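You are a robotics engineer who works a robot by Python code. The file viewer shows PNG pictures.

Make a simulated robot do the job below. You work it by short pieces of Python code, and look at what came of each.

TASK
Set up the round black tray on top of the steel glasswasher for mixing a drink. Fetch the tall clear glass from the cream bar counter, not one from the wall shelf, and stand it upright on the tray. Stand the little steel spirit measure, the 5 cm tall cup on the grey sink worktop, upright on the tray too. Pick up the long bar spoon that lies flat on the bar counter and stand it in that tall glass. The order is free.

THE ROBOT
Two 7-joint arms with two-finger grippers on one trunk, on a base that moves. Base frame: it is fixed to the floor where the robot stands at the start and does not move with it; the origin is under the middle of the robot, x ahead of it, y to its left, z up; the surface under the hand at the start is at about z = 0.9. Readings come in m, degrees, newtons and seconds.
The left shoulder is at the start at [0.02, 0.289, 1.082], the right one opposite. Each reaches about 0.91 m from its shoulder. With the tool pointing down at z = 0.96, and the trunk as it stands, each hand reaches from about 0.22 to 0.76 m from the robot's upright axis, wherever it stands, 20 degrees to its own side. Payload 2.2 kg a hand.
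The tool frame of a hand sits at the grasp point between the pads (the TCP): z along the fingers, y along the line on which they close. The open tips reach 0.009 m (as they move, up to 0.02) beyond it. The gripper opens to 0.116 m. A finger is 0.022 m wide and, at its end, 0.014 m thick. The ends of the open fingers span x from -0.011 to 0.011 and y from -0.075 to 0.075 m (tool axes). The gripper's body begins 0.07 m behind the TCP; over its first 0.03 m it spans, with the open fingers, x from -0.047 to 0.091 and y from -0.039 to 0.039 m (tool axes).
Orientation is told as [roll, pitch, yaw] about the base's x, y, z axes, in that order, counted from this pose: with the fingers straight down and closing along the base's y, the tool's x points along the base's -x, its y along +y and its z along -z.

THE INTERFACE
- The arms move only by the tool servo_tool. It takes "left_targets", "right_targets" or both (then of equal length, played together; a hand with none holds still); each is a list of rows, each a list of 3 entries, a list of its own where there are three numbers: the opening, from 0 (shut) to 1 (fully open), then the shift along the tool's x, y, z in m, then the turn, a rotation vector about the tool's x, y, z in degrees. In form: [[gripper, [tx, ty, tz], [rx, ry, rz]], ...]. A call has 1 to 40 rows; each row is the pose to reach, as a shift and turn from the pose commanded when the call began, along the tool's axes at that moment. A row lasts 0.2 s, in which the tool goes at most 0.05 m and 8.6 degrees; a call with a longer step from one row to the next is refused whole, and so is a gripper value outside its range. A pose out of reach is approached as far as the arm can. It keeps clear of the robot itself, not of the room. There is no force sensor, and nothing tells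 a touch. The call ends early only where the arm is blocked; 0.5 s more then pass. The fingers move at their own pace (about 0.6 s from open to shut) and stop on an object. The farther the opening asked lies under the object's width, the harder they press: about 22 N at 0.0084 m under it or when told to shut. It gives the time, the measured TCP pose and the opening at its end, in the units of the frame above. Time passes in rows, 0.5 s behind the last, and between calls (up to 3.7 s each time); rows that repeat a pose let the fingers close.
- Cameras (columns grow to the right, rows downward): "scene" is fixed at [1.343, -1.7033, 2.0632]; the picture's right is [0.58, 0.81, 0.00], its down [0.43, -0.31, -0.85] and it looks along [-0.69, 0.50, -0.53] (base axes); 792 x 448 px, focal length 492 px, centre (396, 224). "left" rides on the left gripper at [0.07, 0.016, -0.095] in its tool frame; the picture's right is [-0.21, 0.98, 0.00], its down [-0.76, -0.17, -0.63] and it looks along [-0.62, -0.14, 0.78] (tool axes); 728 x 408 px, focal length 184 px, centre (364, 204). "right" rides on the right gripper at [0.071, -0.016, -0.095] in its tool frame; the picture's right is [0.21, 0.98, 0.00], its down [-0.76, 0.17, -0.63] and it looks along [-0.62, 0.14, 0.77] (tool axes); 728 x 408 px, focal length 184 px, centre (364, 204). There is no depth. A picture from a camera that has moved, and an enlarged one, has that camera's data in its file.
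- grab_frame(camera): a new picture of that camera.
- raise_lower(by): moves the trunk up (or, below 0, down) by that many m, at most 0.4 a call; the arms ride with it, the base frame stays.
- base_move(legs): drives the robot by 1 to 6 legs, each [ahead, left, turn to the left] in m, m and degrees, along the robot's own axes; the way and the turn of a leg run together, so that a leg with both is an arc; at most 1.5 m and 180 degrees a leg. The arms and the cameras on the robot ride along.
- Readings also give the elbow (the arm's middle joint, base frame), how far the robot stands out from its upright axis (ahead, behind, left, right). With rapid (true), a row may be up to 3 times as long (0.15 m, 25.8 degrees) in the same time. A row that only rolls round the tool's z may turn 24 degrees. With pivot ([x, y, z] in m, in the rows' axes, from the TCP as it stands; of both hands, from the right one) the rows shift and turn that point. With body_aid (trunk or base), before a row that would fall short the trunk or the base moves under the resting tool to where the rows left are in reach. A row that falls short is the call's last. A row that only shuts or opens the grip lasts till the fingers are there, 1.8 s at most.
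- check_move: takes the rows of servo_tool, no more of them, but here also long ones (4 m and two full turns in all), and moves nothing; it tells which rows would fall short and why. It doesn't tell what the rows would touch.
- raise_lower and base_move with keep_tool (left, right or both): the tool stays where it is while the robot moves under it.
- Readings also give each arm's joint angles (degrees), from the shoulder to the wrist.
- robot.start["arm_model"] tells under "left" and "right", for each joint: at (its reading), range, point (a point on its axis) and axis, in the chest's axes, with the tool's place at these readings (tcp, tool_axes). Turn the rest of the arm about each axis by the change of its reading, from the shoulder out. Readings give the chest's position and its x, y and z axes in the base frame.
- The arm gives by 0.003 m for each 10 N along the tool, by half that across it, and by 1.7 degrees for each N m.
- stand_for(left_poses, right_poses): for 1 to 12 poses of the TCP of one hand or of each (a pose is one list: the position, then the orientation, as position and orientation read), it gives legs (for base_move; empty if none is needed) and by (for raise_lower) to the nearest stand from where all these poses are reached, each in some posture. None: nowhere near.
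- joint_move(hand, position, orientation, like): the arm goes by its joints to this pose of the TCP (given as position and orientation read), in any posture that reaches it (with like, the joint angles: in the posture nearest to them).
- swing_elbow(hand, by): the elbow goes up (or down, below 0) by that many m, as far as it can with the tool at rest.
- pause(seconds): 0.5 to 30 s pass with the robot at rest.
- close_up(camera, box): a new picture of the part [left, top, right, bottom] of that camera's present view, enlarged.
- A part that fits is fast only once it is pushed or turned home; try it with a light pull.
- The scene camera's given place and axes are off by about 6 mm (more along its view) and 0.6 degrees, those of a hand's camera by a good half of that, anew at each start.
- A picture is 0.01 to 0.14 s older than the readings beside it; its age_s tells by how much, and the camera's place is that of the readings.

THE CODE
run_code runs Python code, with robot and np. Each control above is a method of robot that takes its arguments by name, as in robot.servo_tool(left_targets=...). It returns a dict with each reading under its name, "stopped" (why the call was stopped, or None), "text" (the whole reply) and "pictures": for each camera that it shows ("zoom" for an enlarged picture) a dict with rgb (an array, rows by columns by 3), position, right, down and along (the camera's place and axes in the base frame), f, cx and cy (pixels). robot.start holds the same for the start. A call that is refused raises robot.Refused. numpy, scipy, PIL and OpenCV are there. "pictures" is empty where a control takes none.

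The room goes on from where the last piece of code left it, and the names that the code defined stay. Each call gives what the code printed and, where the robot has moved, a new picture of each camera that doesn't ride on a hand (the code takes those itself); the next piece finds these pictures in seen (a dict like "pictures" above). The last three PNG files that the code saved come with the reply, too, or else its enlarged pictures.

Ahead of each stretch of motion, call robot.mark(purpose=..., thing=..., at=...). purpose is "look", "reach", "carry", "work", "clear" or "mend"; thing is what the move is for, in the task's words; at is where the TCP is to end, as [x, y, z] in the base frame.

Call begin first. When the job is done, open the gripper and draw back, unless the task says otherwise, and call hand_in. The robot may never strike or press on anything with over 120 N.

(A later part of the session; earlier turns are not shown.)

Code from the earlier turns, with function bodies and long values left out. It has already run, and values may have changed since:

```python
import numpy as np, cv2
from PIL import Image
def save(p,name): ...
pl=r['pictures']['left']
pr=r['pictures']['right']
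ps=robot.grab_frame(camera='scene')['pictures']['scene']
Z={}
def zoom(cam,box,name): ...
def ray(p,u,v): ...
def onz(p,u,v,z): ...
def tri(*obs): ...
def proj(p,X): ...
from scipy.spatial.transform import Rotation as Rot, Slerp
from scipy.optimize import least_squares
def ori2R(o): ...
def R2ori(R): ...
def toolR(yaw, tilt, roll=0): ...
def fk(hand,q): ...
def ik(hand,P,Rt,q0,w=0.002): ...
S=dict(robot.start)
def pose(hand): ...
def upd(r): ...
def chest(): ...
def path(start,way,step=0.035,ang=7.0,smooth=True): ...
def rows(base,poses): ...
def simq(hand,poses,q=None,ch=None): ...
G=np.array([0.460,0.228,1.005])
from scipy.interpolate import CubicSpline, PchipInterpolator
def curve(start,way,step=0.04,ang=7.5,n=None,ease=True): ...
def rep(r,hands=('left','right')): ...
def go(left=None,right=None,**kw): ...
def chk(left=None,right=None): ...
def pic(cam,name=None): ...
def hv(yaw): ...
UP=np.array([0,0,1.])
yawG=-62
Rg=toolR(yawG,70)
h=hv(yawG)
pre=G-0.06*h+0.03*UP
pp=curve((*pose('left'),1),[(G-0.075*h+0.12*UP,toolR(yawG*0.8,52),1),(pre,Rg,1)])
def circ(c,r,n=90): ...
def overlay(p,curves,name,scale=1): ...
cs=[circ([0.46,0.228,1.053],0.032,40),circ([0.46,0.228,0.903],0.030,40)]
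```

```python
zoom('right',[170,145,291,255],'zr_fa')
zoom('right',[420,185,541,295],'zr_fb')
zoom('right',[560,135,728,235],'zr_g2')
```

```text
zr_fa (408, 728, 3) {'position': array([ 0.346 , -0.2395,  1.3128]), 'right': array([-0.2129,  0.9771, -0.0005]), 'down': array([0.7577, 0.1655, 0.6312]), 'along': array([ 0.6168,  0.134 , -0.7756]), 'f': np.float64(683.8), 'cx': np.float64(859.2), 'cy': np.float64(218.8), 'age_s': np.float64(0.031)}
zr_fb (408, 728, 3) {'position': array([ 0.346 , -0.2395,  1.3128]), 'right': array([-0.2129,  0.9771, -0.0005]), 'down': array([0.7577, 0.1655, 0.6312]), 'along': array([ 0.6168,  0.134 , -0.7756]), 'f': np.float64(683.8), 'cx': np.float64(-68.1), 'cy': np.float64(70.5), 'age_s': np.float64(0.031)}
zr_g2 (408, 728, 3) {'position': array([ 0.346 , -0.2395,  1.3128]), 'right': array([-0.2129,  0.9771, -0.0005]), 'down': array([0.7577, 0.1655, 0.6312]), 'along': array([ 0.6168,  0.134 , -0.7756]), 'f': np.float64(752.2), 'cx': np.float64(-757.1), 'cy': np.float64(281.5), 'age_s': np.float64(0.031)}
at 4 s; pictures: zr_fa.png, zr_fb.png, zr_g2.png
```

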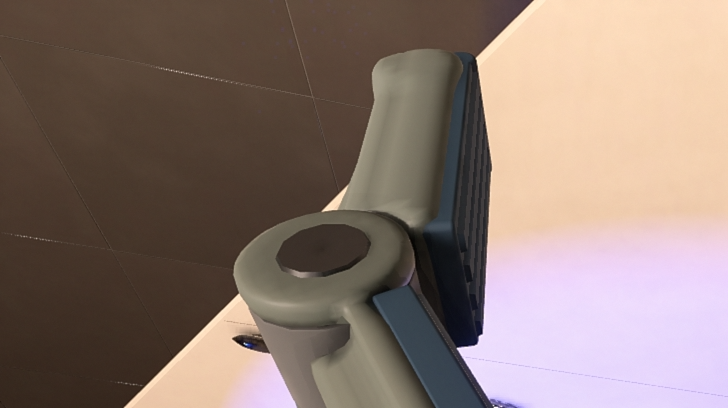

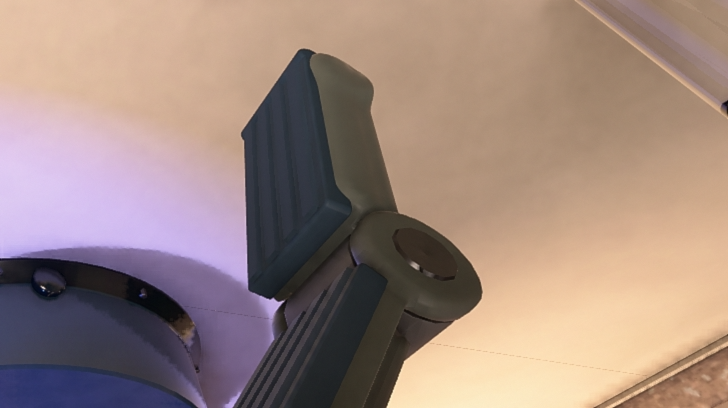

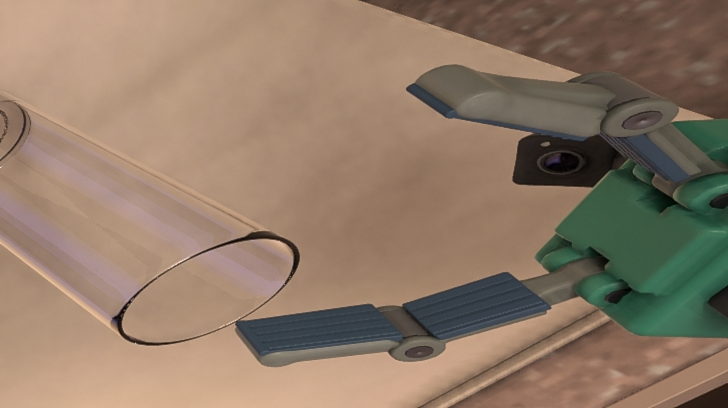

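```python
CAMOF={'zl':'left','zr':'right'}
def camname(n):
    if n.startswith(('zl','l')): return 'left'
    if n.startswith(('zr','r')): return 'right'
    return 'scene'
Z['l0']=pl;Z['r0']=pr;Z['s0']=ps
def corr(p,e):
    A=np.array([p['right'],p['down'],p['along']],float).T
    U,_,Vt=np.linalg.svd(A);A=U@Vt
    B=A@Rot.from_rotvec(np.radians(e[3:6])).as_matrix()
    q=dict(p);q['position']=np.array(p['position'])+A@(np.array(e[:3])*1e-3);q['right'],q['down'],q['along']=B.T
    return q
PL1=pose('left');PR1=pose('right')
def T(Pz,x): return Pz[0]+Pz[1]@np.array(x)
def bbox(p,C):
    uv=proj(p,C);return np.array([uv[:,0].min(),uv[:,0].max(),uv[:,1].min(),uv[:,1].max()])
class BA:
    def __init__(s): s.par={};s.terms=[]
    def add(s,n,v,sig=None): s.par[n]=(np.atleast_1d(np.array(v,float)),None if sig is None else np.ones(np.size(v))*sig)
    def solve(s,verbose=True):
        names=list(s.par);x0=np.concatenate([s.par[n][0] for n in names]);ix=np.cumsum([0]+[len(s.par[n][0]) for n in names])
        def un(x): return {n:x[ix[i]:ix[i+1]] for i,n in enumerate(names)}
        def f(x):
            v=un(x);cache={}
            def C(n):
                if n not in cache: cache[n]=corr(Z[n],v[camname(n)])
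                return cache[n]
            r=[(v[n]-s.par[n][0])/s.par[n][1] for n in names if s.par[n][1] is not None]
            s.res=[(nm,np.atleast_1d(t(v,C))) for nm,t in s.terms]
            return np.concatenate(r+[a for _,a in s.res])
        o=least_squares(f,x0,x_scale='jac',loss='soft_l1',f_scale=2);f(o.x);s.v=un(o.x)
        s.sd=un(np.sqrt(np.diag(np.linalg.pinv(o.jac.T@o.jac))))
        if verbose:
            for n in names: print(n,s.v[n],'+-',s.sd[n])
            print([(nm,a.round(1).tolist()) for nm,a in s.res if np.abs(a).max()>1.5])
        return s.v
ba=BA()
ba.add('left',np.zeros(6),np.array([2.5,2.5,2.5,.3,.3,.3]));ba.add('right',np.zeros(6),np.array([2.5,2.5,2.5,.3,.3,.3]));ba.add('scene',np.zeros(6),np.array([5,5,9,.5,.5,.5]))
ba.add('disc',[0.012,0.068,-0.032],0.01);ba.add('tip',[0.0105,0.0573,0.0085],np.array([.001,.0007,.001]));ba.add('rear',[-0.028],0.01)
ba.add('glass',[0.46,0.228,0.9,0.15,0.031,0.029],0.02)
def pt(name,fn,uv,sig):
    ba.terms.append((name,lambda v,C:(proj(C(name),fn(v))-np.array(uv))/sig))
def finger(name,Pz,kind,sx,sy,uv,sig):
    def fn(v):
        a=v['disc'] if kind=='disc' else v['tip'] if kind=='tip' else np.r_[v['tip'][:2],v['rear']]
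        return T(Pz,a*[sx,sy,1])
    pt(name,fn,uv,sig)
for nm,Pz,sy,d,t1,t2,r2 in [('zl_fa',PL1,-1,(282,221),(393,36),(453,120),(449,262)),('zl_fb',PL1,1,(419,213),(277,40),(260,143),(268,310)),('zr_fa',PR1,-1,(323,248),(475,55),(491,167),(482,335)),('zr_fb',PR1,1,(425,253),(301,49),(241,134),(249,290))]:
    finger(nm,Pz,'disc',1,sy,d,2);finger(nm,Pz,'tip',1,sy,t1,4);finger(nm,Pz,'tip',-1,sy,t2,4);finger(nm,Pz,'rear',-1,sy,r2,5)
finger('zr_g2',PL1,'disc',-1,1,(419,352),2.5);finger('zr_g2',PL1,'disc',-1,-1,(641,121),2.5)
finger('z_g2',PL1,'disc',-1,-1,(208,160),2);finger('z_g2',PL1,'disc',-1,1,(366,190),2)
def cb(name,fn,box,sig):
    m=np.array([b is not None for b in box]);bb=np.array([b for b in box if b is not None],float)
    ba.terms.append((name+'_c',lambda v,C:(bbox(C(name),fn(v))[m]-bb)/sig))
rim=lambda v:circ([*v['glass'][:2],v['glass'][2]+v['glass'][3]],v['glass'][4])
bas=lambda v:circ(v['glass'][:3],v['glass'][5])
cb('zl_glass',rim,(282,494,133,355),2);cb('zr_glass',rim,(370,574,234,361),2);cb('z_glass',rim,(371,468,128,172),1.5);cb('zl_g2',rim,(331,456,351,392),1.5);cb('zr_g2',rim,(117,300,231,346),2)
cb('zl_glass',bas,(266,None,63,None),3);cb('z_glass',bas,(323,411,None,348),2);cb('zr_glass',bas,(133,None,76,None),3)
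ba.add('spend',[0.986,-0.407,0.905],0.03);pt('z_spoon',lambda v:v['spend'],(585,136),3);pt('zr_spoon',lambda v:v['spend'],(492,263),2)
ba.add('spbowl',[0.913,-0.65,0.905],0.03);pt('z_spoon',lambda v:v['spbowl'],(175,283),4);pt('zl_spoon',lambda v:v['spbowl'],(212,206),3)
ba.add('seam',[0.9,-0.66,0.9],0.05);pt('z_spoon',lambda v:v['seam'],(105,287),2);pt('zl_spoon',lambda v:v['seam'],(177,193),2);pt('zr_spoon',lambda v:v['seam'],(85,143),2)
V=ba.solve()
```

```text
left [-0.0425  0.8025  1.71   -0.7485 -0.0637  0.0421] +- [0.3461 0.7413 1.1281 0.1751 0.1189 0.113 ]
right [-2.3869 -1.9969  5.2834  0.2437  0.1936  0.0224] +- [0.2517 0.7126 1.1158 0.1715 0.0712 0.0787]
scene [ 4.01    0.5527  1.5045 -0.2333 -0.2587 -0.1675] +- [4.7824 4.7425 8.1902 0.1428 0.1345 0.2103]
disc [ 0.0126  0.06   -0.0367] +- [0.0005 0.0006 0.0009]
tip [0.0118 0.0629 0.0077] +- [0.0004 0.0007 0.0009]
rear [-0.0252] +- [0.0012]
glass [0.4651 0.2264 0.9023 0.1473 0.032  0.0296] +- [0.0005 0.0006 0.0019 0.0017 0.0002 0.0007]
spend [ 0.9845 -0.406   0.9017] +- [0.0028 0.0019 0.0025]
spbowl [ 0.9193 -0.658   0.903 ] +- [0.0032 0.0033 0.0029]
seam [ 0.8997 -0.6828  0.8982] +- [0.0028 0.0024 0.0022]
[('zl_fa', [1.9, 1.4]), ('zl_fa', [-10.4, -0.4]), ('zl_fb', [-1.3, 5.0]), ('zl_fb', [16.0, -3.4]), ('zr_fa', [1.6, 3.1]), ('zr_fa', [-16.6, -3.0]), ('zr_fb', [-2.3, 1.6]), ('zr_fb', [10.5, -1.0]), ('zr_glass_c', [-1.0, -1.2, 2.1, -0.4]), ('zl_g2_c', [-2.5, 0.5, -0.3, -0.0]), ('zr_g2_c', [1.1, 1.6, 0.9, -1.3])]
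at 4 s; pictures: none, as the robot has not moved
```

```python
ba.add('rear',[0.0105,0.053,-0.028],np.array([.001,.01,.01]));ba.add('tip',[0.0105,0.06,0.0085],np.array([.001,.005,.001]))
ba.terms=[t for t in ba.terms if t[0] not in('zl_fa','zl_fb','zr_fa','zr_fb')]
def finger(name,Pz,kind,sx,sy,uv,sig):
    pt(name,lambda v:T(Pz,v[kind]*[sx,sy,1]),uv,sig)
for nm,Pz,sy,d,t1,t2,r2 in [('zl_fa',PL1,-1,(282,221),(393,36),(453,120),(449,262)),('zl_fb',PL1,1,(419,213),(277,40),(260,143),(268,310)),('zr_fa',PR1,-1,(323,248),(475,55),(491,167),(482,335)),('zr_fb',PR1,1,(425,253),(301,49),(241,134),(249,290))]:
    finger(nm,Pz,'disc',1,sy,d,2);finger(nm,Pz,'tip',1,sy,t1,4);finger(nm,Pz,'tip',-1,sy,t2,4);finger(nm,Pz,'rear',-1,sy,r2,5)
V=ba.solve()
```

```text
left [ 0.1532  1.8149 -0.1922 -0.6135 -0.1052  0.0988] +- [0.3413 0.6977 1.0878 0.1741 0.1184 0.1095]
right [-2.3458 -0.9225  3.3695  0.458   0.1218  0.0309] +- [0.2383 0.6818 1.0767 0.1769 0.0701 0.0774]
scene [ 1.9923  0.9479 -0.355  -0.1493 -0.2411 -0.0463] +- [4.4833 4.7567 8.1436 0.1412 0.1294 0.2057]
disc [ 0.0125  0.0608 -0.0379] +- [0.0005 0.0006 0.0008]
tip [0.0108 0.0654 0.0085] +- [0.0003 0.0006 0.0008]
rear [ 0.0102  0.0516 -0.0294] +- [0.0009 0.0008 0.0012]
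glass [0.4646 0.227  0.9023 0.1476 0.0321 0.0298] +- [0.0005 0.0006 0.0018 0.0017 0.0002 0.0007]
spend [ 0.9837 -0.4075  0.9013] +- [0.0028 0.0019 0.0025]
spbowl [ 0.918  -0.6595  0.9027] +- [0.0032 0.0033 0.0029]
seam [ 0.8984 -0.6847  0.8982] +- [0.0028 0.0023 0.0022]
[('zr_g2', [0.6, -1.5]), ('zr_glass_c', [-1.2, -1.3, 2.0, -0.2]), ('zl_g2_c', [-2.8, -0.0, -0.1, 0.0]), ('zr_g2_c', [1.0, 1.5, 0.9, -1.1]), ('zl_fb', [0.5, 1.7])]
at 4 s; pictures: none, as the robot has not moved
```

```python
G=np.array([0.4646,0.227,1.005])
robot.mark(purpose='reach',thing='tall clear glass',at=[float(x) for x in G])
pp=curve((*pose('left'),1),[(G,Rg,1)],step=0.025)
pp+=[(G,Rg,0.42)]
r=go(left=pp)
pic('left','l2'); zoom('scene',[600,150,732,235],'z_g3'); zoom('right',[510,135,688,235],'zr_g3')
```

```text
t 6.5 stopped None base [0.0008, -0.002, -0.0] chest [0.0027, 0.0028, 1.0828] out [0.515, 0.274, 0.711, 0.446]
  left [0.4668, 0.228, 1.0066] [-0.6, -70.3, -61.9] gap 0.0595 q [124.2, 73.6, 50.5, 126.4, -33.7, -15.7, -56.1] elbow [0.1335, 0.6348, 1.1379]
  right [0.4177, -0.2249, 1.2181] [0.0, 0.2, 0.0] gap 0.1143 q [169.9, 15.7, 27.5, 93.4, -18.6, -84.9, 27.5] elbow [0.1073, -0.3721, 1.4294]
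z_g3 (448, 792, 3) {'position': array([ 1.343 , -1.7033,  2.0632]), 'right': array([0.5845, 0.8114, 0.    ]), 'down': array([ 0.4304, -0.31  , -0.8477]), 'along': array([-0.6879,  0.4955, -0.5304]), 'f': np.float64(2591.7), 'cx': np.float64(-1027.1), 'cy': np.float64(390.0), 'age_s': np.float64(0.023)}
zr_g3 (408, 728, 3) {'position': array([ 0.3459, -0.2394,  1.3129]), 'right': array([-0.213 ,  0.9771, -0.0007]), 'down': array([0.7577, 0.1656, 0.6312]), 'along': array([ 0.6169,  0.1338, -0.7755]), 'f': np.float64(752.2), 'cx': np.float64(-594.8), 'cy': np.float64(281.5), 'age_s': np.float64(0.05)}
at 7 s; pictures: scene, l2.png, z_g3.png, zr_g3.png
```

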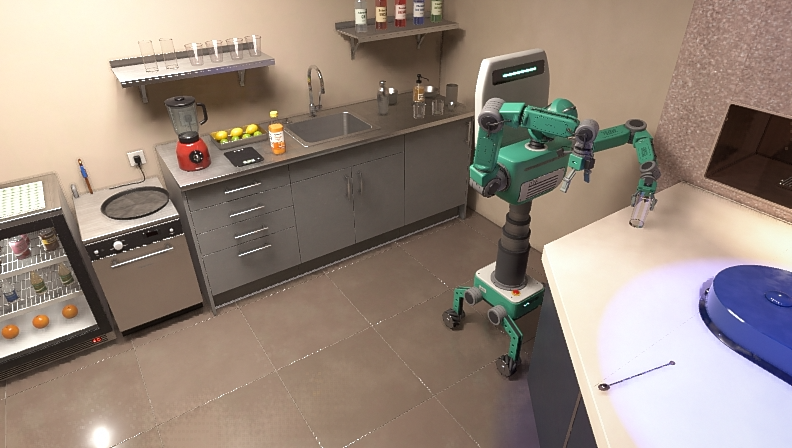

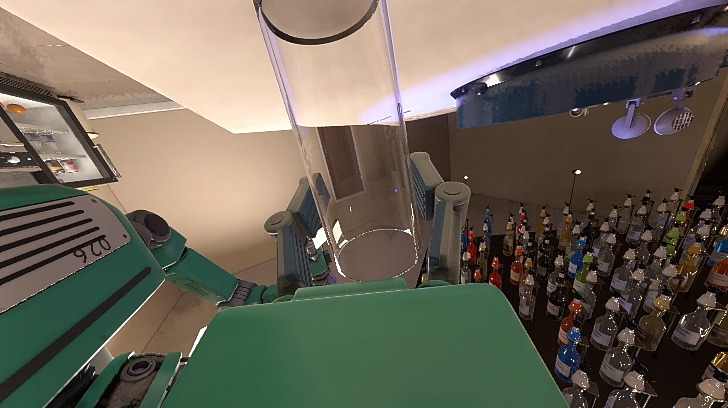

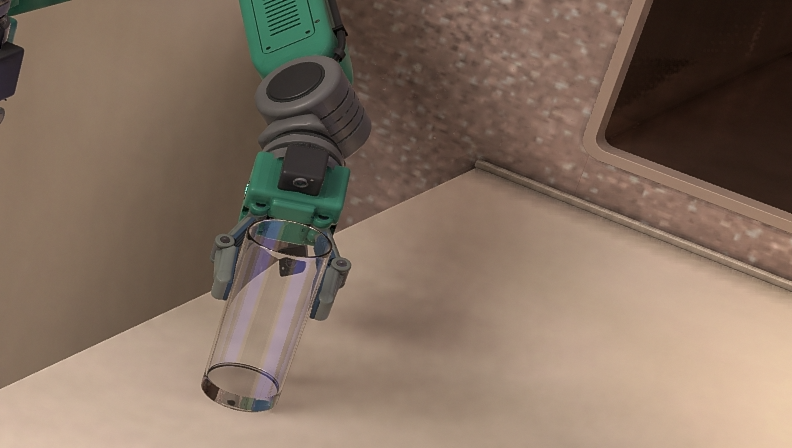

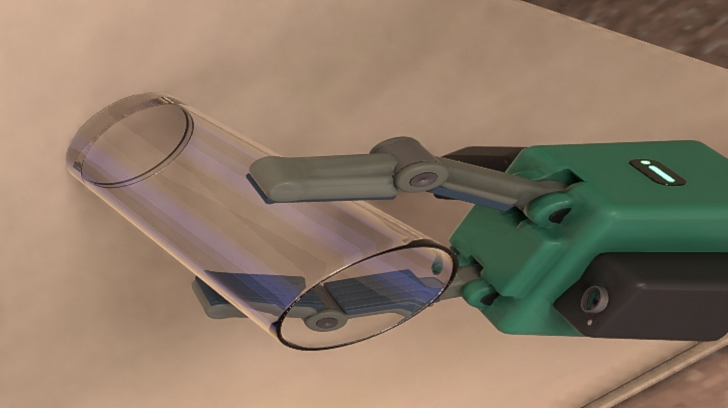

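```python
def CC(n): return corr(Z[n],V[camname(n)])
PLg=pose('left')
sc=CC('s0')
print('corner',tri((CC('l0'),155,86),(CC('r0'),375,47)),'edge',onz(CC('z_base'),405,14,.9),onz(CC('z_base'),535,447,.9),onz(sc,682,182,.9))
print('blue',onz(sc,699,305,.9),onz(sc,730,350,.9),onz(sc,790,385,.9))
def leg_between(a,b):
    th=np.radians(b[2]-a[2]); d=Rot.from_euler('z',-a[2],degrees=True).apply([b[0]-a[0],b[1]-a[1],0])
    k=1 if abs(th)<1e-6 else (th/2)/np.sin(th/2)
    v=Rot.from_euler('z',-th/2).apply(d)*k
    return [float(v[0]),float(v[1]),float(np.degrees(th))]
def leg_sim(a,leg,n=30):
    out=[];x=np.array(a,float)
    for i in range(n):
        hd=np.radians(x[2]+leg[2]/n/2); x=x+[(leg[0]*np.cos(hd)-leg[1]*np.sin(hd))/n,(leg[0]*np.sin(hd)+leg[1]*np.cos(hd))/n,leg[2]/n]; out.append(x.copy())
    return out
def toW(b,p): return Rot.from_euler('z',b[2],degrees=True).apply(np.atleast_2d(p))+[b[0],b[1],0]
def toB(b,p): return Rot.from_euler('z',-b[2],degrees=True).apply(np.atleast_2d(p)-np.array([b[0],b[1],0]))
foot=np.array([[x,y,0] for x in np.linspace(-.275,.275,12) for y in np.linspace(-.215,.215,10)])
POLY={'counter':[(0.333,-0.222),(1.04,-0.81),(2,-0.81),(2,0.9),(0.345,0.9)],'sink':[(-1.05,-1.3),(-1.05,0.9),(-1.8,0.9),(-1.8,-1.3)],'wall':[(-2,0.84),(2,0.84),(2,1.5),(-2,1.5)],'washer':[(-1.15,-1.3),(-1.15,-1.8),(-1.8,-1.8),(-1.8,-1.3)],'fridge':[(-1.12,-1.83),(-1.12,-2.6),(-1.8,-2.6),(-1.8,-1.83)]}
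def clear(b,pts=foot,names=None):
    W=toW(b,pts);return {n:round(min(-cv2.pointPolygonTest(np.array(P,np.float32),(float(w[0]),float(w[1])),True) for w in W),3) for n,P in POLY.items() if names is None or n in names}
b0=S['robot x, y, heading'];b1=(-0.03,-0.42,14);b2=(0.44,-0.785,45)
legs=[leg_between(b0,b1),leg_between(b1,b2)];print(legs)
print([clear(b,names=['counter'])['counter'] for b in (leg_sim(b0,legs[0],10)+leg_sim(b1,legs[1],10))])
bowl=V['spbowl'];end=V['spend'];u=(end-bowl);u[2]=0;u/=np.linalg.norm(u);Gs=bowl+u*0.205;print(Gs,toB(b2,Gs))
yS=np.degrees(np.arctan2(u[1],u[0]))-b2[2];g=toB(b2,Gs)[0];print(yS)
st=(*pose('right'),1)
pp=curve(st,[([g[0],g[1],1.02],toolR(yS,0),.4),([g[0],g[1],0.92],toolR(yS,0),.4)])
pp2=curve(pp[-1],[([g[0],g[1],1.0],toolR(yS,0),0),([0.52,0.0,1.27],toolR(yS+15,55),0),([0.45,0.15,1.36],toolR(60,90),0)])
pp3=curve(pp2[-1],[([0.45,0.15,1.2],toolR(60,90),0)])
o=simq('right',pp+pp2+pp3)
for i,(q,e,el) in enumerate(o):
    if i%3==0 or i==len(o)-1: print(i,q.round(0),round(e,3),el.round(2))
chk(right=pp+pp2+pp3)
```

```text
corner (array([ 0.3317, -0.2262,  0.8928]), [0.0003, 0.0003]) edge [ 0.3401 -0.2337  0.9   ] [ 1.0333 -0.8218  0.9   ] [0.3666 0.7961 0.9   ]
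blue [ 0.8961 -0.0757  0.9   ] [ 1.0606 -0.2083  0.9   ] [ 1.2276 -0.209   0.9   ]
[[-0.08171493833681591, -0.4121552730225394, 14.0], [0.23215390552710505, -0.5558743509712302, 31.0]]
[0.061, 0.066, 0.069, 0.076, 0.083, 0.088, 0.098, 0.107, 0.115, 0.126, 0.11, 0.094, 0.081, 0.077, 0.082, 0.084, 0.084, 0.082, 0.078, 0.071]
[ 0.9697 -0.4611  0.9027] [[ 0.6036 -0.1456  0.9027]]
30.385396989114938
0 [166.  15.  28.  90. -19. -84.  26.] 0.0 [ 0.13 -0.36  1.42]
3 [151.   9.  31.  77. -22. -81.  16.] 0.0 [ 0.22 -0.33  1.39]
6 [136.   5.  33.  66. -26. -77.   5.] 0.0 [ 0.29 -0.3   1.33]
9 [128.   4.  32.  71. -30. -66.   1.] 0.0 [ 0.32 -0.3   1.29]
12 [126.   4.  31.  72. -30. -63.   1.] 0.0 [ 0.33 -0.29  1.28]
15 [137.   9.  35.  76. -29. -63.  -1.] 0.0 [ 0.28 -0.32  1.33]
18 [149.  15.  41.  86. -29. -50.   1.] 0.0 [ 0.23 -0.36  1.38]
21 [157.  16.  46.  94. -30. -34.   4.] 0.0 [ 0.18 -0.36  1.4 ]
24 [160.  16.  51.  99. -31. -13.   7.] 0.0 [ 0.16 -0.36  1.41]
27 [160.   9.  54. 100. -29.  12.   7.] 0.0 [ 0.16 -0.31  1.42]
30 [159.   5.  51. 106. -27.  24.   5.] 0.0 [ 0.17 -0.29  1.42]
33 [155.   0.  47. 114. -24.  39.   0.] 0.0 [ 0.2  -0.26  1.4 ]
34 [154.  -0.  46. 115. -24.  41.  -0.] 0.0 [ 0.2  -0.26  1.4 ]
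every row is in reach
at 7 s; pictures: scene
```

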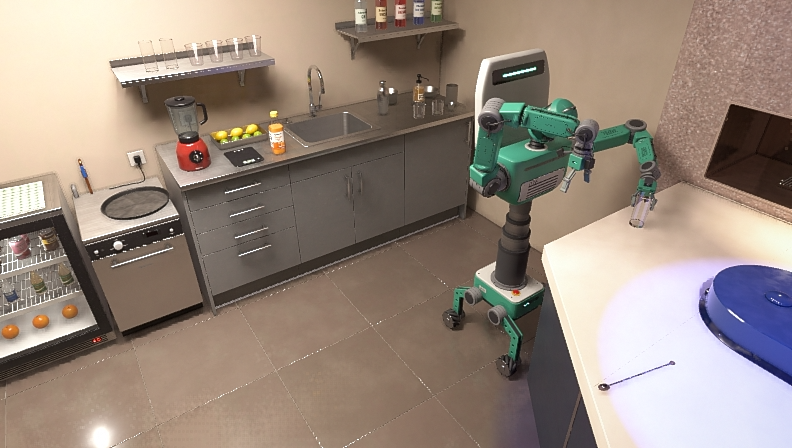

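```python
GL=0.42
Hl=np.array([0.45,0.18,1.08])
robot.mark(purpose='carry',thing='tall clear glass',at=[float(x) for x in Hl])
P,R=pose('left')
pp=curve((P,R,GL),[(P+[0,0,0.035],Rg,GL),(Hl,Rg,GL)],step=0.025)
r=go(left=pp)
pic('left','l3'); zoom('scene',[590,140,722,235],'z_g4'); zoom('right',[510,135,688,265],'zr_g4')
```

```text
t 8.2 stopped None base [0.0008, -0.002, -0.0] chest [0.003, 0.0013, 1.0833] out [0.498, 0.274, 0.688, 0.447]
  left [0.4502, 0.1795, 1.08] [0.2, -69.5, -62.2] gap 0.0595 q [144.1, 63.7, 41.2, 130.9, -38.0, -10.3, -36.5] elbow [0.1435, 0.6064, 1.2176]
  right [0.4181, -0.2249, 1.2179] [0.0, 0.2, 0.0] gap 0.1143 q [170.0, 15.7, 27.5, 93.4, -18.6, -84.9, 27.5] elbow [0.1073, -0.3721, 1.4294]
z_g4 (448, 792, 3) {'position': array([ 1.343 , -1.7033,  2.0632]), 'right': array([0.5845, 0.8114, 0.    ]), 'down': array([ 0.4304, -0.31  , -0.8477]), 'along': array([-0.6879,  0.4955, -0.5304]), 'f': np.float64(2318.9), 'cx': np.float64(-830.1), 'cy': np.float64(396.1), 'age_s': np.float64(0.039)}
zr_g4 (408, 728, 3) {'position': array([ 0.3463, -0.2394,  1.3127]), 'right': array([-0.2131,  0.977 , -0.0007]), 'down': array([0.7579, 0.1657, 0.6309]), 'along': array([ 0.6166,  0.1338, -0.7758]), 'f': np.float64(578.6), 'cx': np.float64(-373.5), 'cy': np.float64(216.6), 'age_s': np.float64(0.032)}
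at 8 s; pictures: scene, l3.png, z_g4.png, zr_g4.png
```

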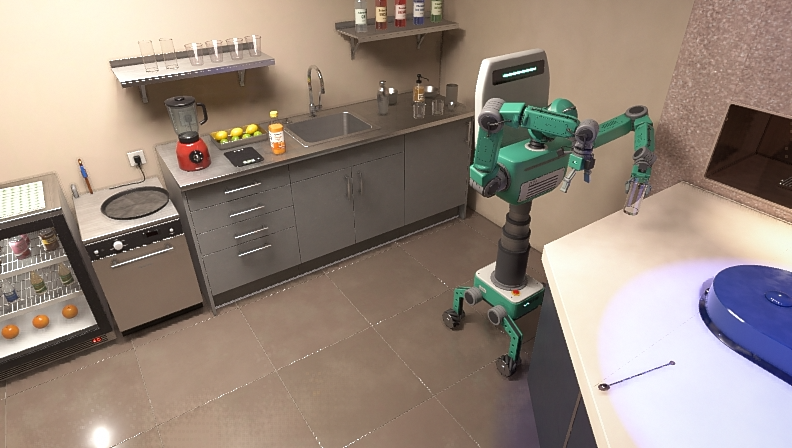

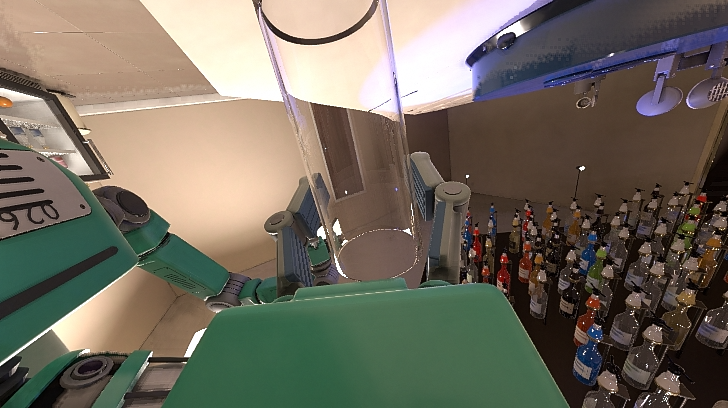

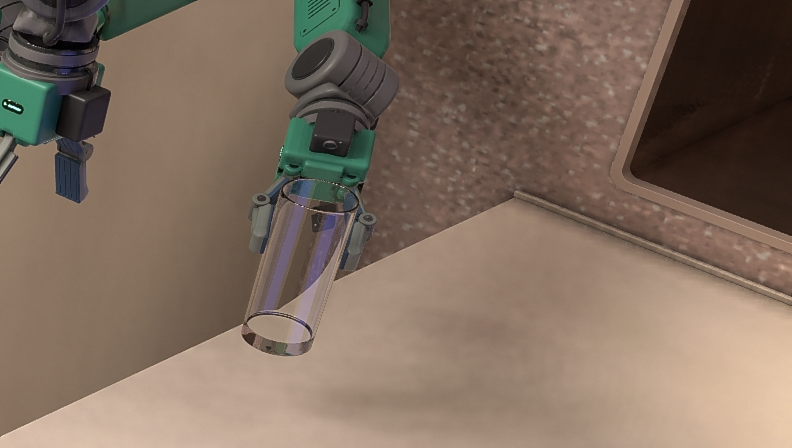

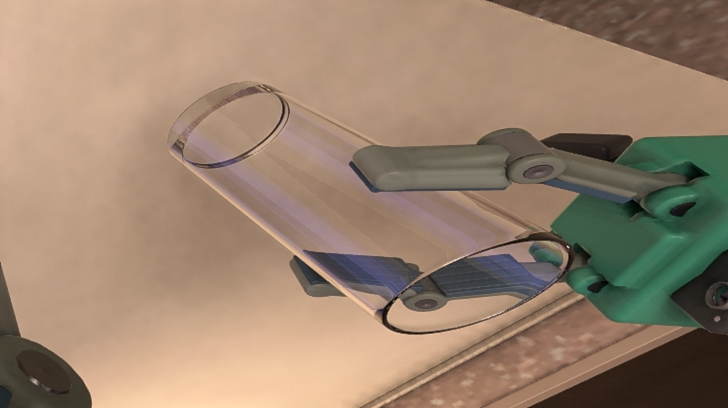

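```python
PLh=pose('left')
b0=S['robot x, y, heading'];b1=(-0.035,-0.43,14);b2=(0.435,-0.79,45)
legs=[leg_between(b0,b1),leg_between(b1,b2)]
robot.mark(purpose='reach',thing='long bar spoon',at=[0.97,-0.461,0.92])
r=upd(robot.base_move(legs=legs));rep(r);print(r['text'][-300:])
pic('right','r5');pic('left','l5')
```

```text
t 14.3 stopped None base [0.4385, -0.7977, 44.7] chest [0.4409, -0.7923, 1.0832] out [0.498, 0.301, 0.688, 0.446]
  left [0.6317, -0.3496, 1.0796] [0.0, -69.5, -17.2] gap 0.0595 q [144.0, 63.8, 41.3, 130.9, -38.0, -10.4, -36.6] elbow [0.1126, -0.2638, 1.214]
  right [0.8917, -0.6604, 1.2189] [0.0, 0.1, 44.8] gap 0.1143 q [169.9, 15.7, 27.5, 93.4, -18.5, -84.9, 27.5] elbow [0.7804, -0.9847, 1.4285]
ght_elbow: [0.7804, -0.9847, 1.4285]
trunk travel left (down, up): [-0.227, 0.263]
robot x, y, heading: [0.4385, -0.7977, 44.7]
stands out: [0.498, 0.301, 0.688, 0.446]
chest position: [0.4409, -0.7923, 1.0832]
chest axes: [[0.7085, 0.7057, -0.003], [-0.7057, 0.7085, -0.0015], [0.0011, 0.0032, 1.0]]
at 14 s; pictures: scene, r5.png, l5.png
```

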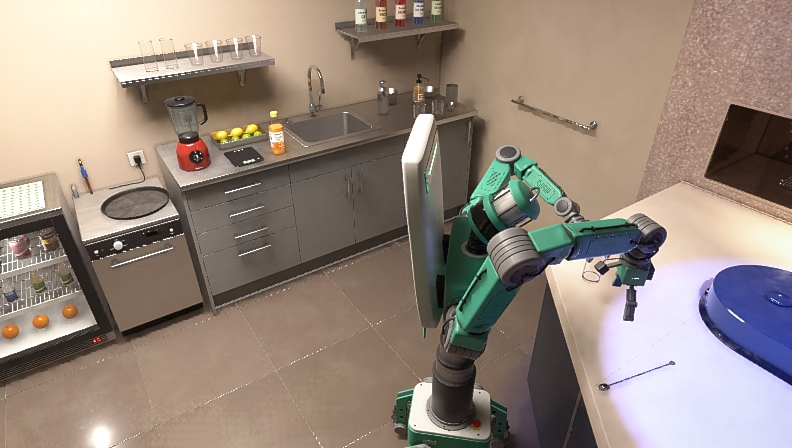

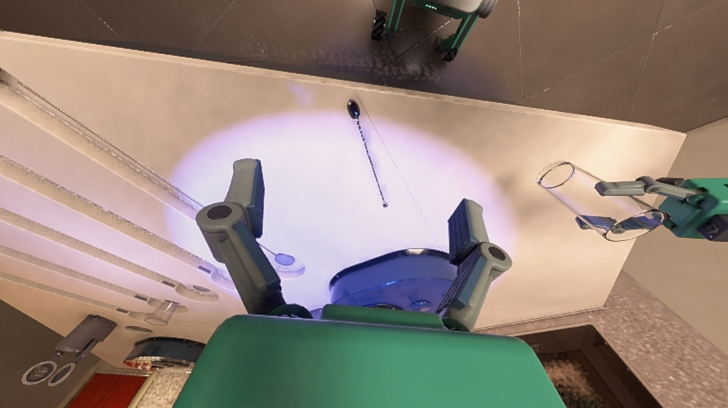

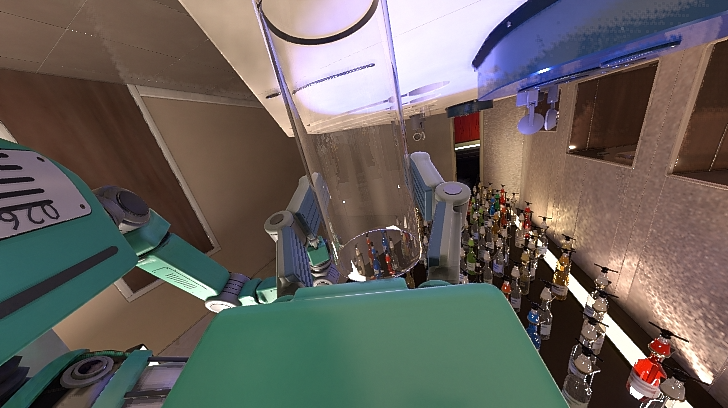

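```python
zoom('right',[320,88,420,218],'zr_sp5'); zoom('right',[325,85,385,135],'zr_sp5b'); zoom('scene',[575,340,707,415],'z_sp5')
```

```text
zr_sp5 (408, 728, 3) {'position': array([ 0.8535, -0.7212,  1.3123]), 'right': array([-0.8402,  0.5423, -0.0003]), 'down': array([0.4204, 0.6518, 0.6312]), 'along': array([ 0.3425,  0.5302, -0.7755]), 'f': np.float64(578.6), 'cx': np.float64(345.2), 'cy': np.float64(364.1), 'age_s': np.float64(0.046)}
zr_sp5b (408, 728, 3) {'position': array([ 0.8535, -0.7212,  1.3123]), 'right': array([-0.8402,  0.5423, -0.0003]), 'down': array([0.4204, 0.6518, 0.6312]), 'along': array([ 0.3425,  0.5302, -0.7755]), 'f': np.float64(1504.4), 'cx': np.float64(437.4), 'cy': np.float64(971.0), 'age_s': np.float64(0.046)}
z_sp5 (448, 792, 3) {'position': array([ 1.343 , -1.7033,  2.0632]), 'right': array([0.5845, 0.8114, 0.    ]), 'down': array([ 0.4304, -0.31  , -0.8477]), 'along': array([-0.6879,  0.4955, -0.5304]), 'f': np.float64(2937.3), 'cx': np.float64(-1067.5), 'cy': np.float64(-692.9), 'age_s': np.float64(0.052)}
at 14 s; pictures: zr_sp5.png, zr_sp5b.png, z_sp5.png
```

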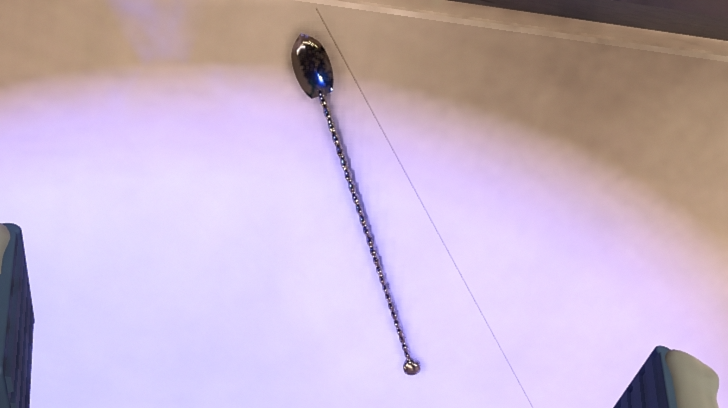

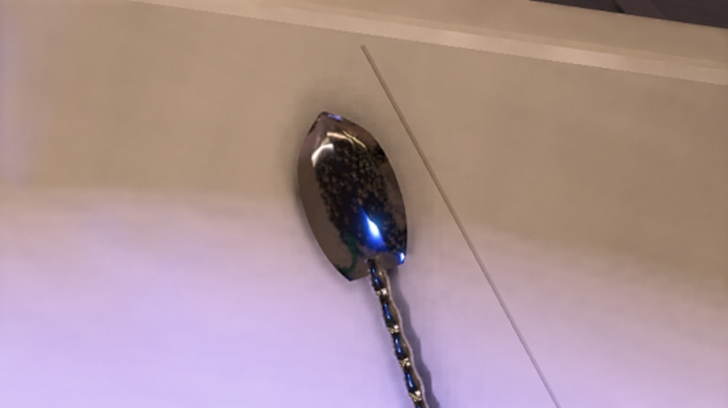

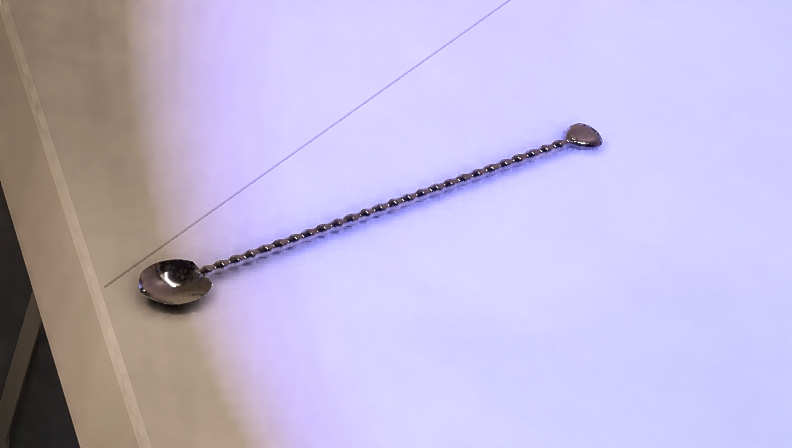

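```python
pt('zr_sp5',lambda v:v['spend'],(411.5,367),1.5)
pt('zr_sp5b',lambda v:v['seam'],(363,46),2)
ba.add('sptip',[0.912,-0.68,0.908],0.03);pt('zr_sp5b',lambda v:v['sptip'],(325,113),3);pt('z_sp5',lambda v:v['sptip'],(140,290),4);pt('zl_spoon',lambda v:v['sptip'],(188,207),2)
ba.add('spneck',[0.925,-0.635,0.905],0.03);pt('zr_sp5b',lambda v:v['spneck'],(373,260),3);pt('z_sp5',lambda v:v['spneck'],(201,272),3)
V=ba.solve()
u=V['spend']-V['spneck'];print(u,np.degrees(np.arctan2(u[1],u[0])),np.linalg.norm(V['spend']-V['sptip']))
```

```text
left [ 0.2729  1.7555 -0.4873 -0.6206 -0.1485  0.1339] +- [0.2879 0.6916 1.076  0.1648 0.0887 0.1019]
right [-2.2557 -0.9542  3.0207  0.474   0.0751  0.0556] +- [0.236  0.6772 1.0622 0.1703 0.067  0.0763]
scene [-0.9126  2.3029 -5.7261 -0.0674 -0.2431  0.0715] +- [4.08   4.5132 5.5733 0.1336 0.1201 0.1734]
disc [ 0.0124  0.0611 -0.0379] +- [0.0005 0.0005 0.0008]
tip [0.0108 0.0656 0.0086] +- [0.0003 0.0006 0.0008]
rear [ 0.0102  0.0517 -0.0294] +- [0.0009 0.0008 0.0012]
glass [0.4646 0.2271 0.9018 0.148  0.0322 0.0298] +- [0.0005 0.0006 0.0018 0.0017 0.0002 0.0007]
spend [ 0.9845 -0.4094  0.8998] +- [0.0011 0.0015 0.0022]
spbowl [ 0.9182 -0.6624  0.9019] +- [0.002  0.0026 0.0028]
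seam [ 0.8982 -0.6875  0.8969] +- [0.0008 0.001  0.0021]
sptip [ 0.9125 -0.6819  0.9041] +- [0.0009 0.0011 0.0025]
spneck [ 0.9217 -0.6487  0.9034] +- [0.0009 0.0013 0.0032]
[('zr_g2', [0.9, -2.0]), ('zr_glass_c', [-1.1, -1.2, 1.8, -0.3]), ('zl_g2_c', [-2.8, -0.0, -0.2, -0.1]), ('zr_g2_c', [1.0, 1.7, 0.7, -1.2]), ('zr_spoon', [-0.8, -1.9]), ('zl_fb', [0.5, 1.6])]
[ 0.0628  0.2393 -0.0036] 75.29017368275962 0.2818220163798964
at 14 s; pictures: none, as the robot has not moved
```

```python
u=u*[1,1,0];u/=np.linalg.norm(u);yS=np.degrees(np.arctan2(u[1],u[0]))
Gs=V['spend']-u*0.057;Rs=toolR(yS,0)
hov=np.array([Gs[0],Gs[1],0.955])
robot.mark(purpose='reach',thing='long bar spoon',at=[float(Gs[0]),float(Gs[1]),0.92])
pp=curve((*pose('right'),1),[(hov+[-0.012,-0.03,0.09],toolR(yS-4,0),0.3),(hov,Rs,0.2)])
if chk(right=pp):
    r=go(right=pp); PR6=pose('right')
    pic('right','r6'); zoom('right',[290,130,440,250],'zr_sp6'); zoom('scene',[600,315,732,390],'z_sp6')
```

```text
every row is in reach
t 18.2 stopped None base [0.4383, -0.7976, 44.7] chest [0.4413, -0.7902, 1.0832] out [0.666, 0.301, 0.689, 0.365]
  left [0.632, -0.3494, 1.0794] [0.0, -69.5, -17.2] gap 0.0595 q [144.4, 63.7, 40.9, 131.1, -38.1, -10.2, -36.3] elbow [0.1151, -0.2652, 1.2157]
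  right [0.9718, -0.4648, 0.9559] [-0.2, 0.2, 75.3] gap 0.0219 q [127.0, 3.2, 31.0, 70.0, -29.1, -65.2, 0.4] elbow [0.8783, -0.7751, 1.2823]
zr_sp6 (408, 728, 3) {'position': array([ 0.9701, -0.5368,  1.0485]), 'right': array([-0.9992,  0.04  ,  0.0017]), 'down': array([0.0322, 0.7772, 0.6284]), 'along': array([ 0.0238,  0.628 , -0.7779]), 'f': np.float64(626.8), 'cx': np.float64(360.6), 'cy': np.float64(251.6), 'age_s': np.float64(0.054)}
z_sp6 (448, 792, 3) {'position': array([ 1.343 , -1.7033,  2.0632]), 'right': array([0.5845, 0.8114, 0.    ]), 'down': array([ 0.4304, -0.31  , -0.8477]), 'along': array([-0.6879,  0.4955, -0.5304]), 'f': np.float64(2937.3), 'cx': np.float64(-1216.8), 'cy': np.float64(-543.6), 'age_s': np.float64(0.027)}
at 18 s; pictures: scene, r6.png, zr_sp6.png, z_sp6.png
```

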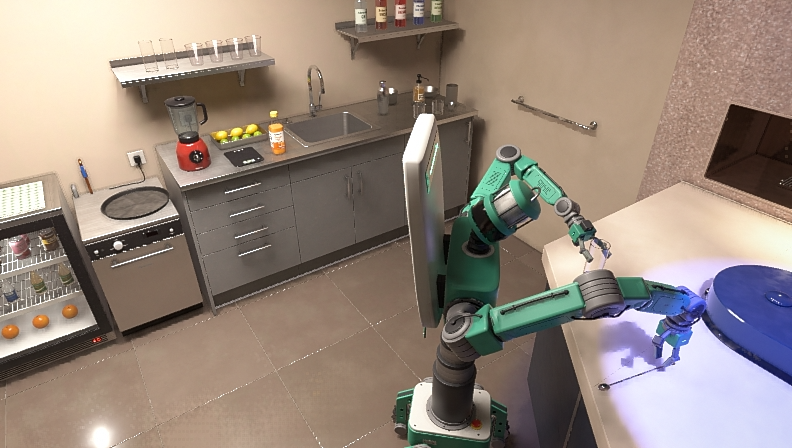

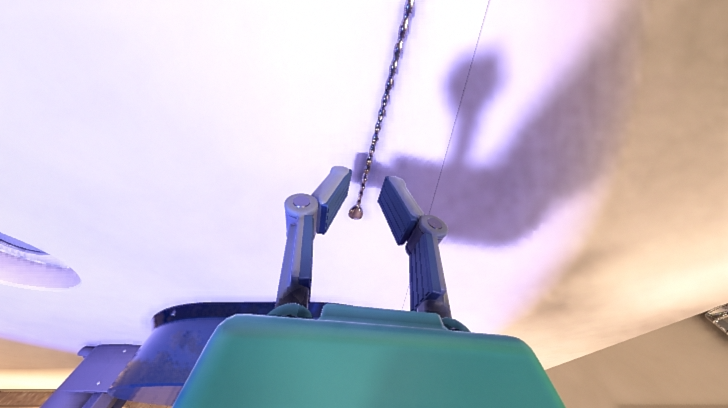

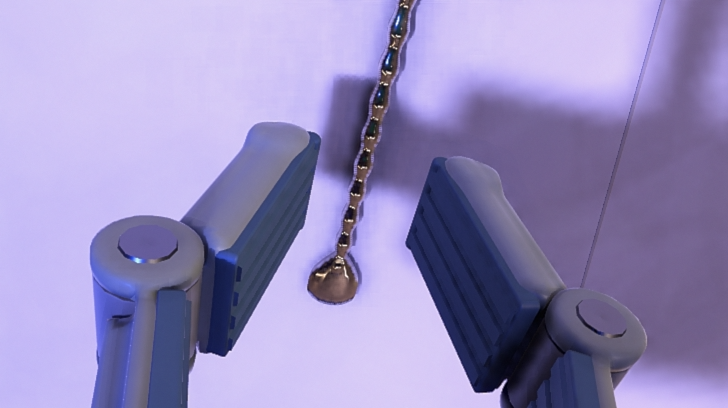

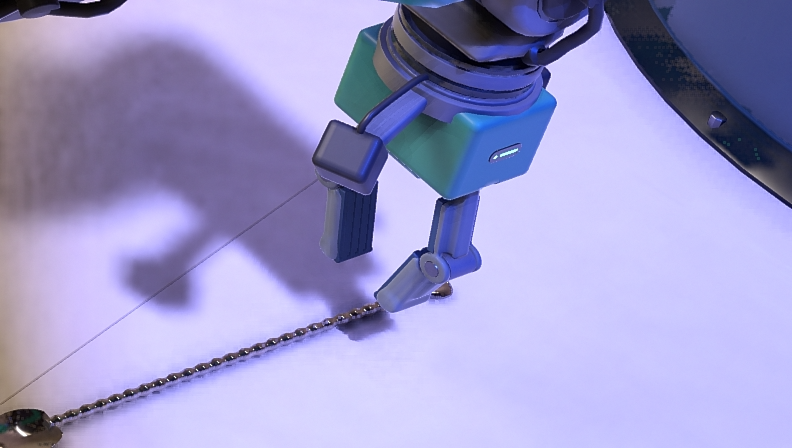

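```python
ba.add('disc2',[0.0124,0.03,-0.025],np.array([.0005,.02,.02]));ba.add('tip2',[0.0108,0.011,0.018],np.array([.0005,.02,.02]));ba.add('rear2',[0.0102,0.025,-0.02],np.array([.0007,.02,.02]))
for sy,d,t1,t2,r2,r1 in [(-1,(148,243),(320,135),(303,228),(226,356),(238,256)),(1,(602,317),(434,160),(406,243),(476,392),(521,306))]:
    nm='zr_sp6';finger(nm,PR6,'disc2',1,sy,d,1.5);finger(nm,PR6,'tip2',1,sy,t1,3);finger(nm,PR6,'tip2',-1,sy,t2,4);finger(nm,PR6,'rear2',-1,sy,r2,4);finger(nm,PR6,'rear2',1,sy,r1,4)
finger('z_sp6',PR6,'disc2',1,-1,(432,267),2.5);finger('z_sp6',PR6,'tip2',1,1,(335,262),3);finger('z_sp6',PR6,'tip2',-1,1,(372,253),3)
pt('zr_sp6',lambda v:v['spend'],(333,281),3)
V=ba.solve()
a=V['tip'][1:]-V['disc'][1:];b=V['tip2'][1:]-V['disc2'][1:]
print(np.linalg.norm(a),np.linalg.norm(b),np.degrees(np.arctan2(*a)),np.degrees(np.arctan2(*b)))
a=V['tip'][1:]-V['rear'][1:];b=V['tip2'][1:]-V['rear2'][1:]
print(np.linalg.norm(a),np.linalg.norm(b),np.degrees(np.arctan2(*a)),np.degrees(np.arctan2(*b)))
zoom('right',[345,135,405,185],'zr_sp6b'); zoom('right',[340,0,510,120],'zr_sp6c')
```

```text
left [ 0.1754  1.0424 -0.6294 -0.7504 -0.1615  0.1847] +- [0.2987 0.6562 1.0428 0.143  0.0901 0.1043]
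right [-0.6525 -1.6862  2.0223  0.3692 -0.0762  0.0712] +- [0.2676 0.5896 0.994  0.1112 0.0687 0.07  ]
scene [ 0.1159 -0.4885 -6.3935 -0.0994 -0.2722  0.1364] +- [4.     4.0492 4.6775 0.1129 0.1142 0.1626]
disc [ 0.0132  0.0608 -0.0379] +- [0.0005 0.0005 0.0009]
tip [0.0109 0.066  0.0094] +- [0.0003 0.0006 0.0008]
rear [ 0.0096  0.0517 -0.0293] +- [0.001  0.0008 0.0012]
glass [0.4645 0.2271 0.902  0.1478 0.0321 0.0297] +- [0.0004 0.0006 0.0018 0.0017 0.0002 0.0007]
spend [ 0.9843 -0.4101  0.9011] +- [0.0007 0.0013 0.0017]
spbowl [ 0.9178 -0.6624  0.9031] +- [0.0019 0.0026 0.0025]
seam [ 0.8973 -0.6876  0.8984] +- [0.0006 0.0008 0.0017]
sptip [ 0.9116 -0.6819  0.9052] +- [0.0008 0.001  0.0022]
spneck [ 0.9209 -0.6487  0.9043] +- [0.0008 0.0012 0.0028]
disc2 [ 0.0115  0.0343 -0.0207] +- [0.0006 0.0005 0.0011]
tip2 [0.0109 0.0116 0.0201] +- [0.0003 0.0004 0.0011]
rear2 [ 0.0106  0.0218 -0.0198] +- [0.0004 0.0004 0.0009]
[('zr_g2', [1.5, -1.2]), ('zr_glass_c', [-1.6, -1.5, 1.9, -0.3]), ('zl_g2_c', [-2.6, -0.0, 0.2, 0.7]), ('zr_spoon', [-0.2, -2.0]), ('zl_fb', [0.7, 1.6]), ('zr_fa', [-1.8, 0.5]), ('zr_fb', [-6.4, -1.0]), ('zr_fb', [-2.7, 0.2]), ('zr_fb', [-1.8, -0.4]), ('zr_fb', [-2.2, -1.1]), ('zr_sp6', [2.3, 0.2]), ('zr_sp6', [2.7, -0.2])]
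0.04762583909831942 0.0466450818680308 6.305076180350471 -29.142678790437337
0.041282294160737455 0.0411087553803491 20.235673897832516 -14.323660401706539
zr_sp6b (408, 728, 3) {'position': array([ 0.9701, -0.5368,  1.0485]), 'right': array([-0.9992,  0.04  ,  0.0017]), 'down': array([0.0322, 0.7772, 0.6284]), 'along': array([ 0.0238,  0.628 , -0.7779]), 'f': np.float64(1504.4), 'cx': np.float64(274.2), 'cy': np.float64(563.0), 'age_s': np.float64(0.054)}
zr_sp6c (408, 728, 3) {'position': array([ 0.9701, -0.5368,  1.0485]), 'right': array([-0.9992,  0.04  ,  0.0017]), 'down': array([0.0322, 0.7772, 0.6284]), 'along': array([ 0.0238,  0.628 , -0.7779]), 'f': np.float64(626.8), 'cx': np.float64(156.6), 'cy': np.float64(693.6), 'age_s': np.float64(0.054)}
at 18 s; pictures: zr_sp6b.png, zr_sp6c.png
```

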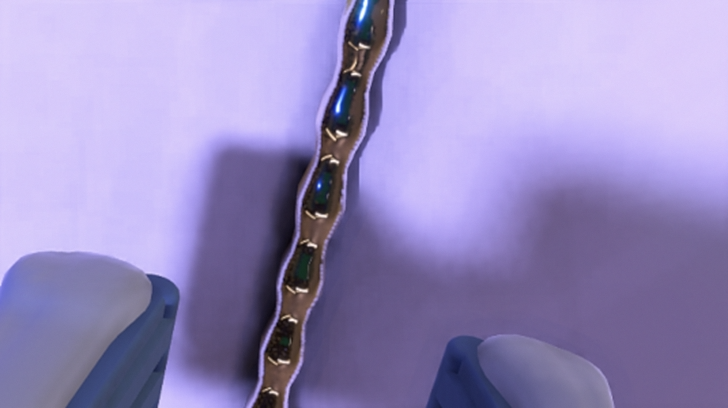

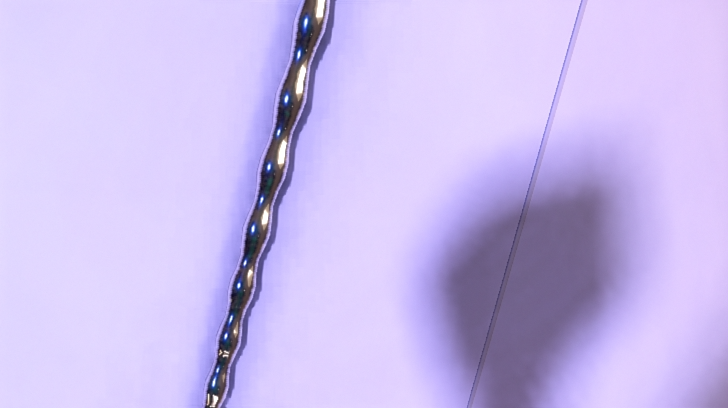

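```python
for nm,uv in [('zr_sp6c',(318,0)),('zr_sp6c',(213,400)),('zr_sp6b',(322,190)),('zr_sp6',(342,250))]:
    X=onz(CC(nm),*uv,0.902);print(X,PR6[1].T@(X-PR6[0]))
X1=onz(CC('zr_sp6c'),318,0,0.902);X2=onz(CC('zr_sp6'),342,250,0.902)
u=(X2-X1)/np.linalg.norm(X2-X1);yS=np.degrees(np.arctan2(u[1],u[0]));Gs=X1+u*((np.array([0.970,-0.4645,0.902])-X1)@u);print(Gs,yS)
Rs=toolR(yS,0);tg=np.array([Gs[0],Gs[1],0.918])
pp=curve((*pose('right'),0.2),[(tg+[0,0,0.008],Rs,0.2)],step=0.02)+[(tg+[0,0,0.003],Rs,0.2),(tg,Rs,0.2)]
r=go(right=pp);PR7=pose('right')
zoom('right',[320,140,410,215],'zr_sp7'); zoom('scene',[630,340,700,385],'z_sp7')
```

```text
[ 0.9444 -0.5594  0.902 ] [0.0983 0.0027 0.0542]
[ 0.9599 -0.5019  0.902 ] [0.0387 0.0022 0.054 ]
[ 0.9684 -0.4707  0.902 ] [0.0064 0.002  0.0539]
[ 0.9808 -0.4231  0.902 ] [-0.0428  0.0021  0.0537]
[ 0.9697 -0.4644  0.902 ] 75.06875421176382
t 19.5 stopped None base [0.4384, -0.7975, 44.7] chest [0.441, -0.7913, 1.0852] out [0.663, 0.301, 0.689, 0.367]
  left [0.6315, -0.3497, 1.0798] [0.2, -69.6, -17.3] gap 0.0595 q [144.2, 63.7, 40.9, 131.2, -38.2, -10.1, -36.4] elbow [0.1151, -0.2652, 1.2157]
  right [0.97, -0.4649, 0.9205] [0.0, -0.5, 75.3] gap 0.0219 q [124.5, 3.7, 31.1, 72.3, -31.3, -60.4, 2.1] elbow [0.8842, -0.7694, 1.2692]
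zr_sp7 (408, 728, 3) {'position': array([ 0.968 , -0.5393,  1.0141]), 'right': array([-0.9992,  0.0408, -0.0005]), 'down': array([0.0311, 0.7683, 0.6393]), 'along': array([ 0.0264,  0.6388, -0.7689]), 'f': np.float64(1002.9), 'cx': np.float64(358.6), 'cy': np.float64(348.2), 'age_s': np.float64(0.043)}
z_sp7 (448, 792, 3) {'position': array([ 1.343 , -1.7033,  2.0632]), 'right': array([0.5845, 0.8114, 0.    ]), 'down': array([ 0.4304, -0.31  , -0.8477]), 'along': array([-0.6879,  0.4955, -0.5304]), 'f': np.float64(4895.5), 'cx': np.float64(-2282.0), 'cy': np.float64(-1154.8), 'age_s': np.float64(0.05)}
at 20 s; pictures: scene, zr_sp7.png, z_sp7.png
```

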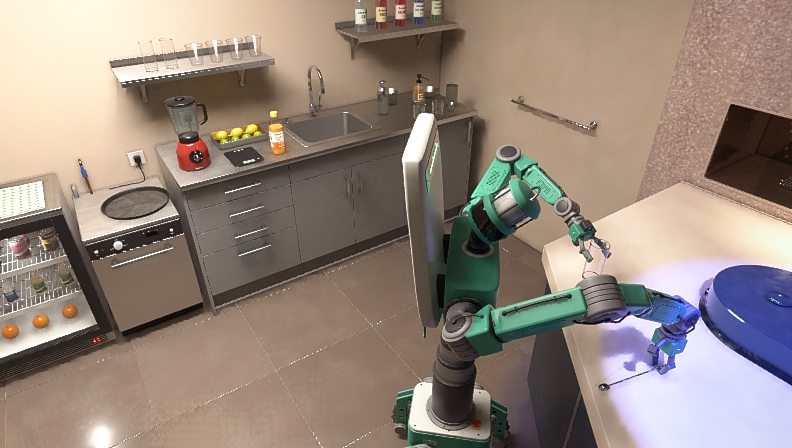

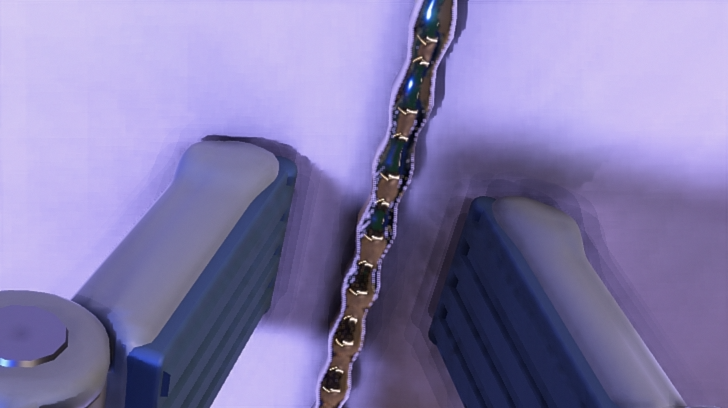

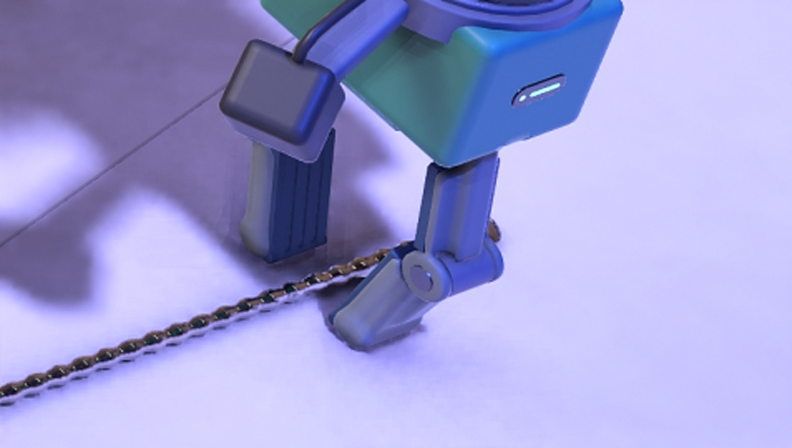

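```python
r=upd(robot.servo_tool(right_targets=[[0.0,[0,0,0],[0,0,0]]]));rep(r,('right',))
zoom('right',[320,140,410,215],'zr_sp8'); zoom('scene',[590,335,700,400],'z_sp8')
```

```text
t 20.5 stopped None base [0.4383, -0.7976, 44.7] chest [0.441, -0.7913, 1.0851] out [0.663, 0.301, 0.689, 0.367]
  right [0.9696, -0.4663, 0.92] [-0.1, -0.4, 75.2] gap 0.0024 q [124.6, 3.6, 30.9, 72.5, -31.4, -60.3, 2.3] elbow [0.887, -0.7706, 1.2702]
zr_sp8 (408, 728, 3) {'position': array([ 0.9667, -0.5394,  1.013 ]), 'right': array([-0.9991,  0.0414, -0.0031]), 'down': array([0.03  , 0.7704, 0.6368]), 'along': array([ 0.0287,  0.6362, -0.771 ]), 'f': np.float64(1002.9), 'cx': np.float64(358.6), 'cy': np.float64(348.2), 'age_s': np.float64(0.042)}
z_sp8 (448, 792, 3) {'position': array([ 1.343 , -1.7033,  2.0632]), 'right': array([0.5845, 0.8114, 0.    ]), 'down': array([ 0.4304, -0.31  , -0.8477]), 'along': array([-0.6879,  0.4955, -0.5304]), 'f': np.float64(3389.2), 'cx': np.float64(-1320.2), 'cy': np.float64(-765.0), 'age_s': np.float64(0.049)}
at 21 s; pictures: scene, zr_sp8.png, z_sp8.png
```

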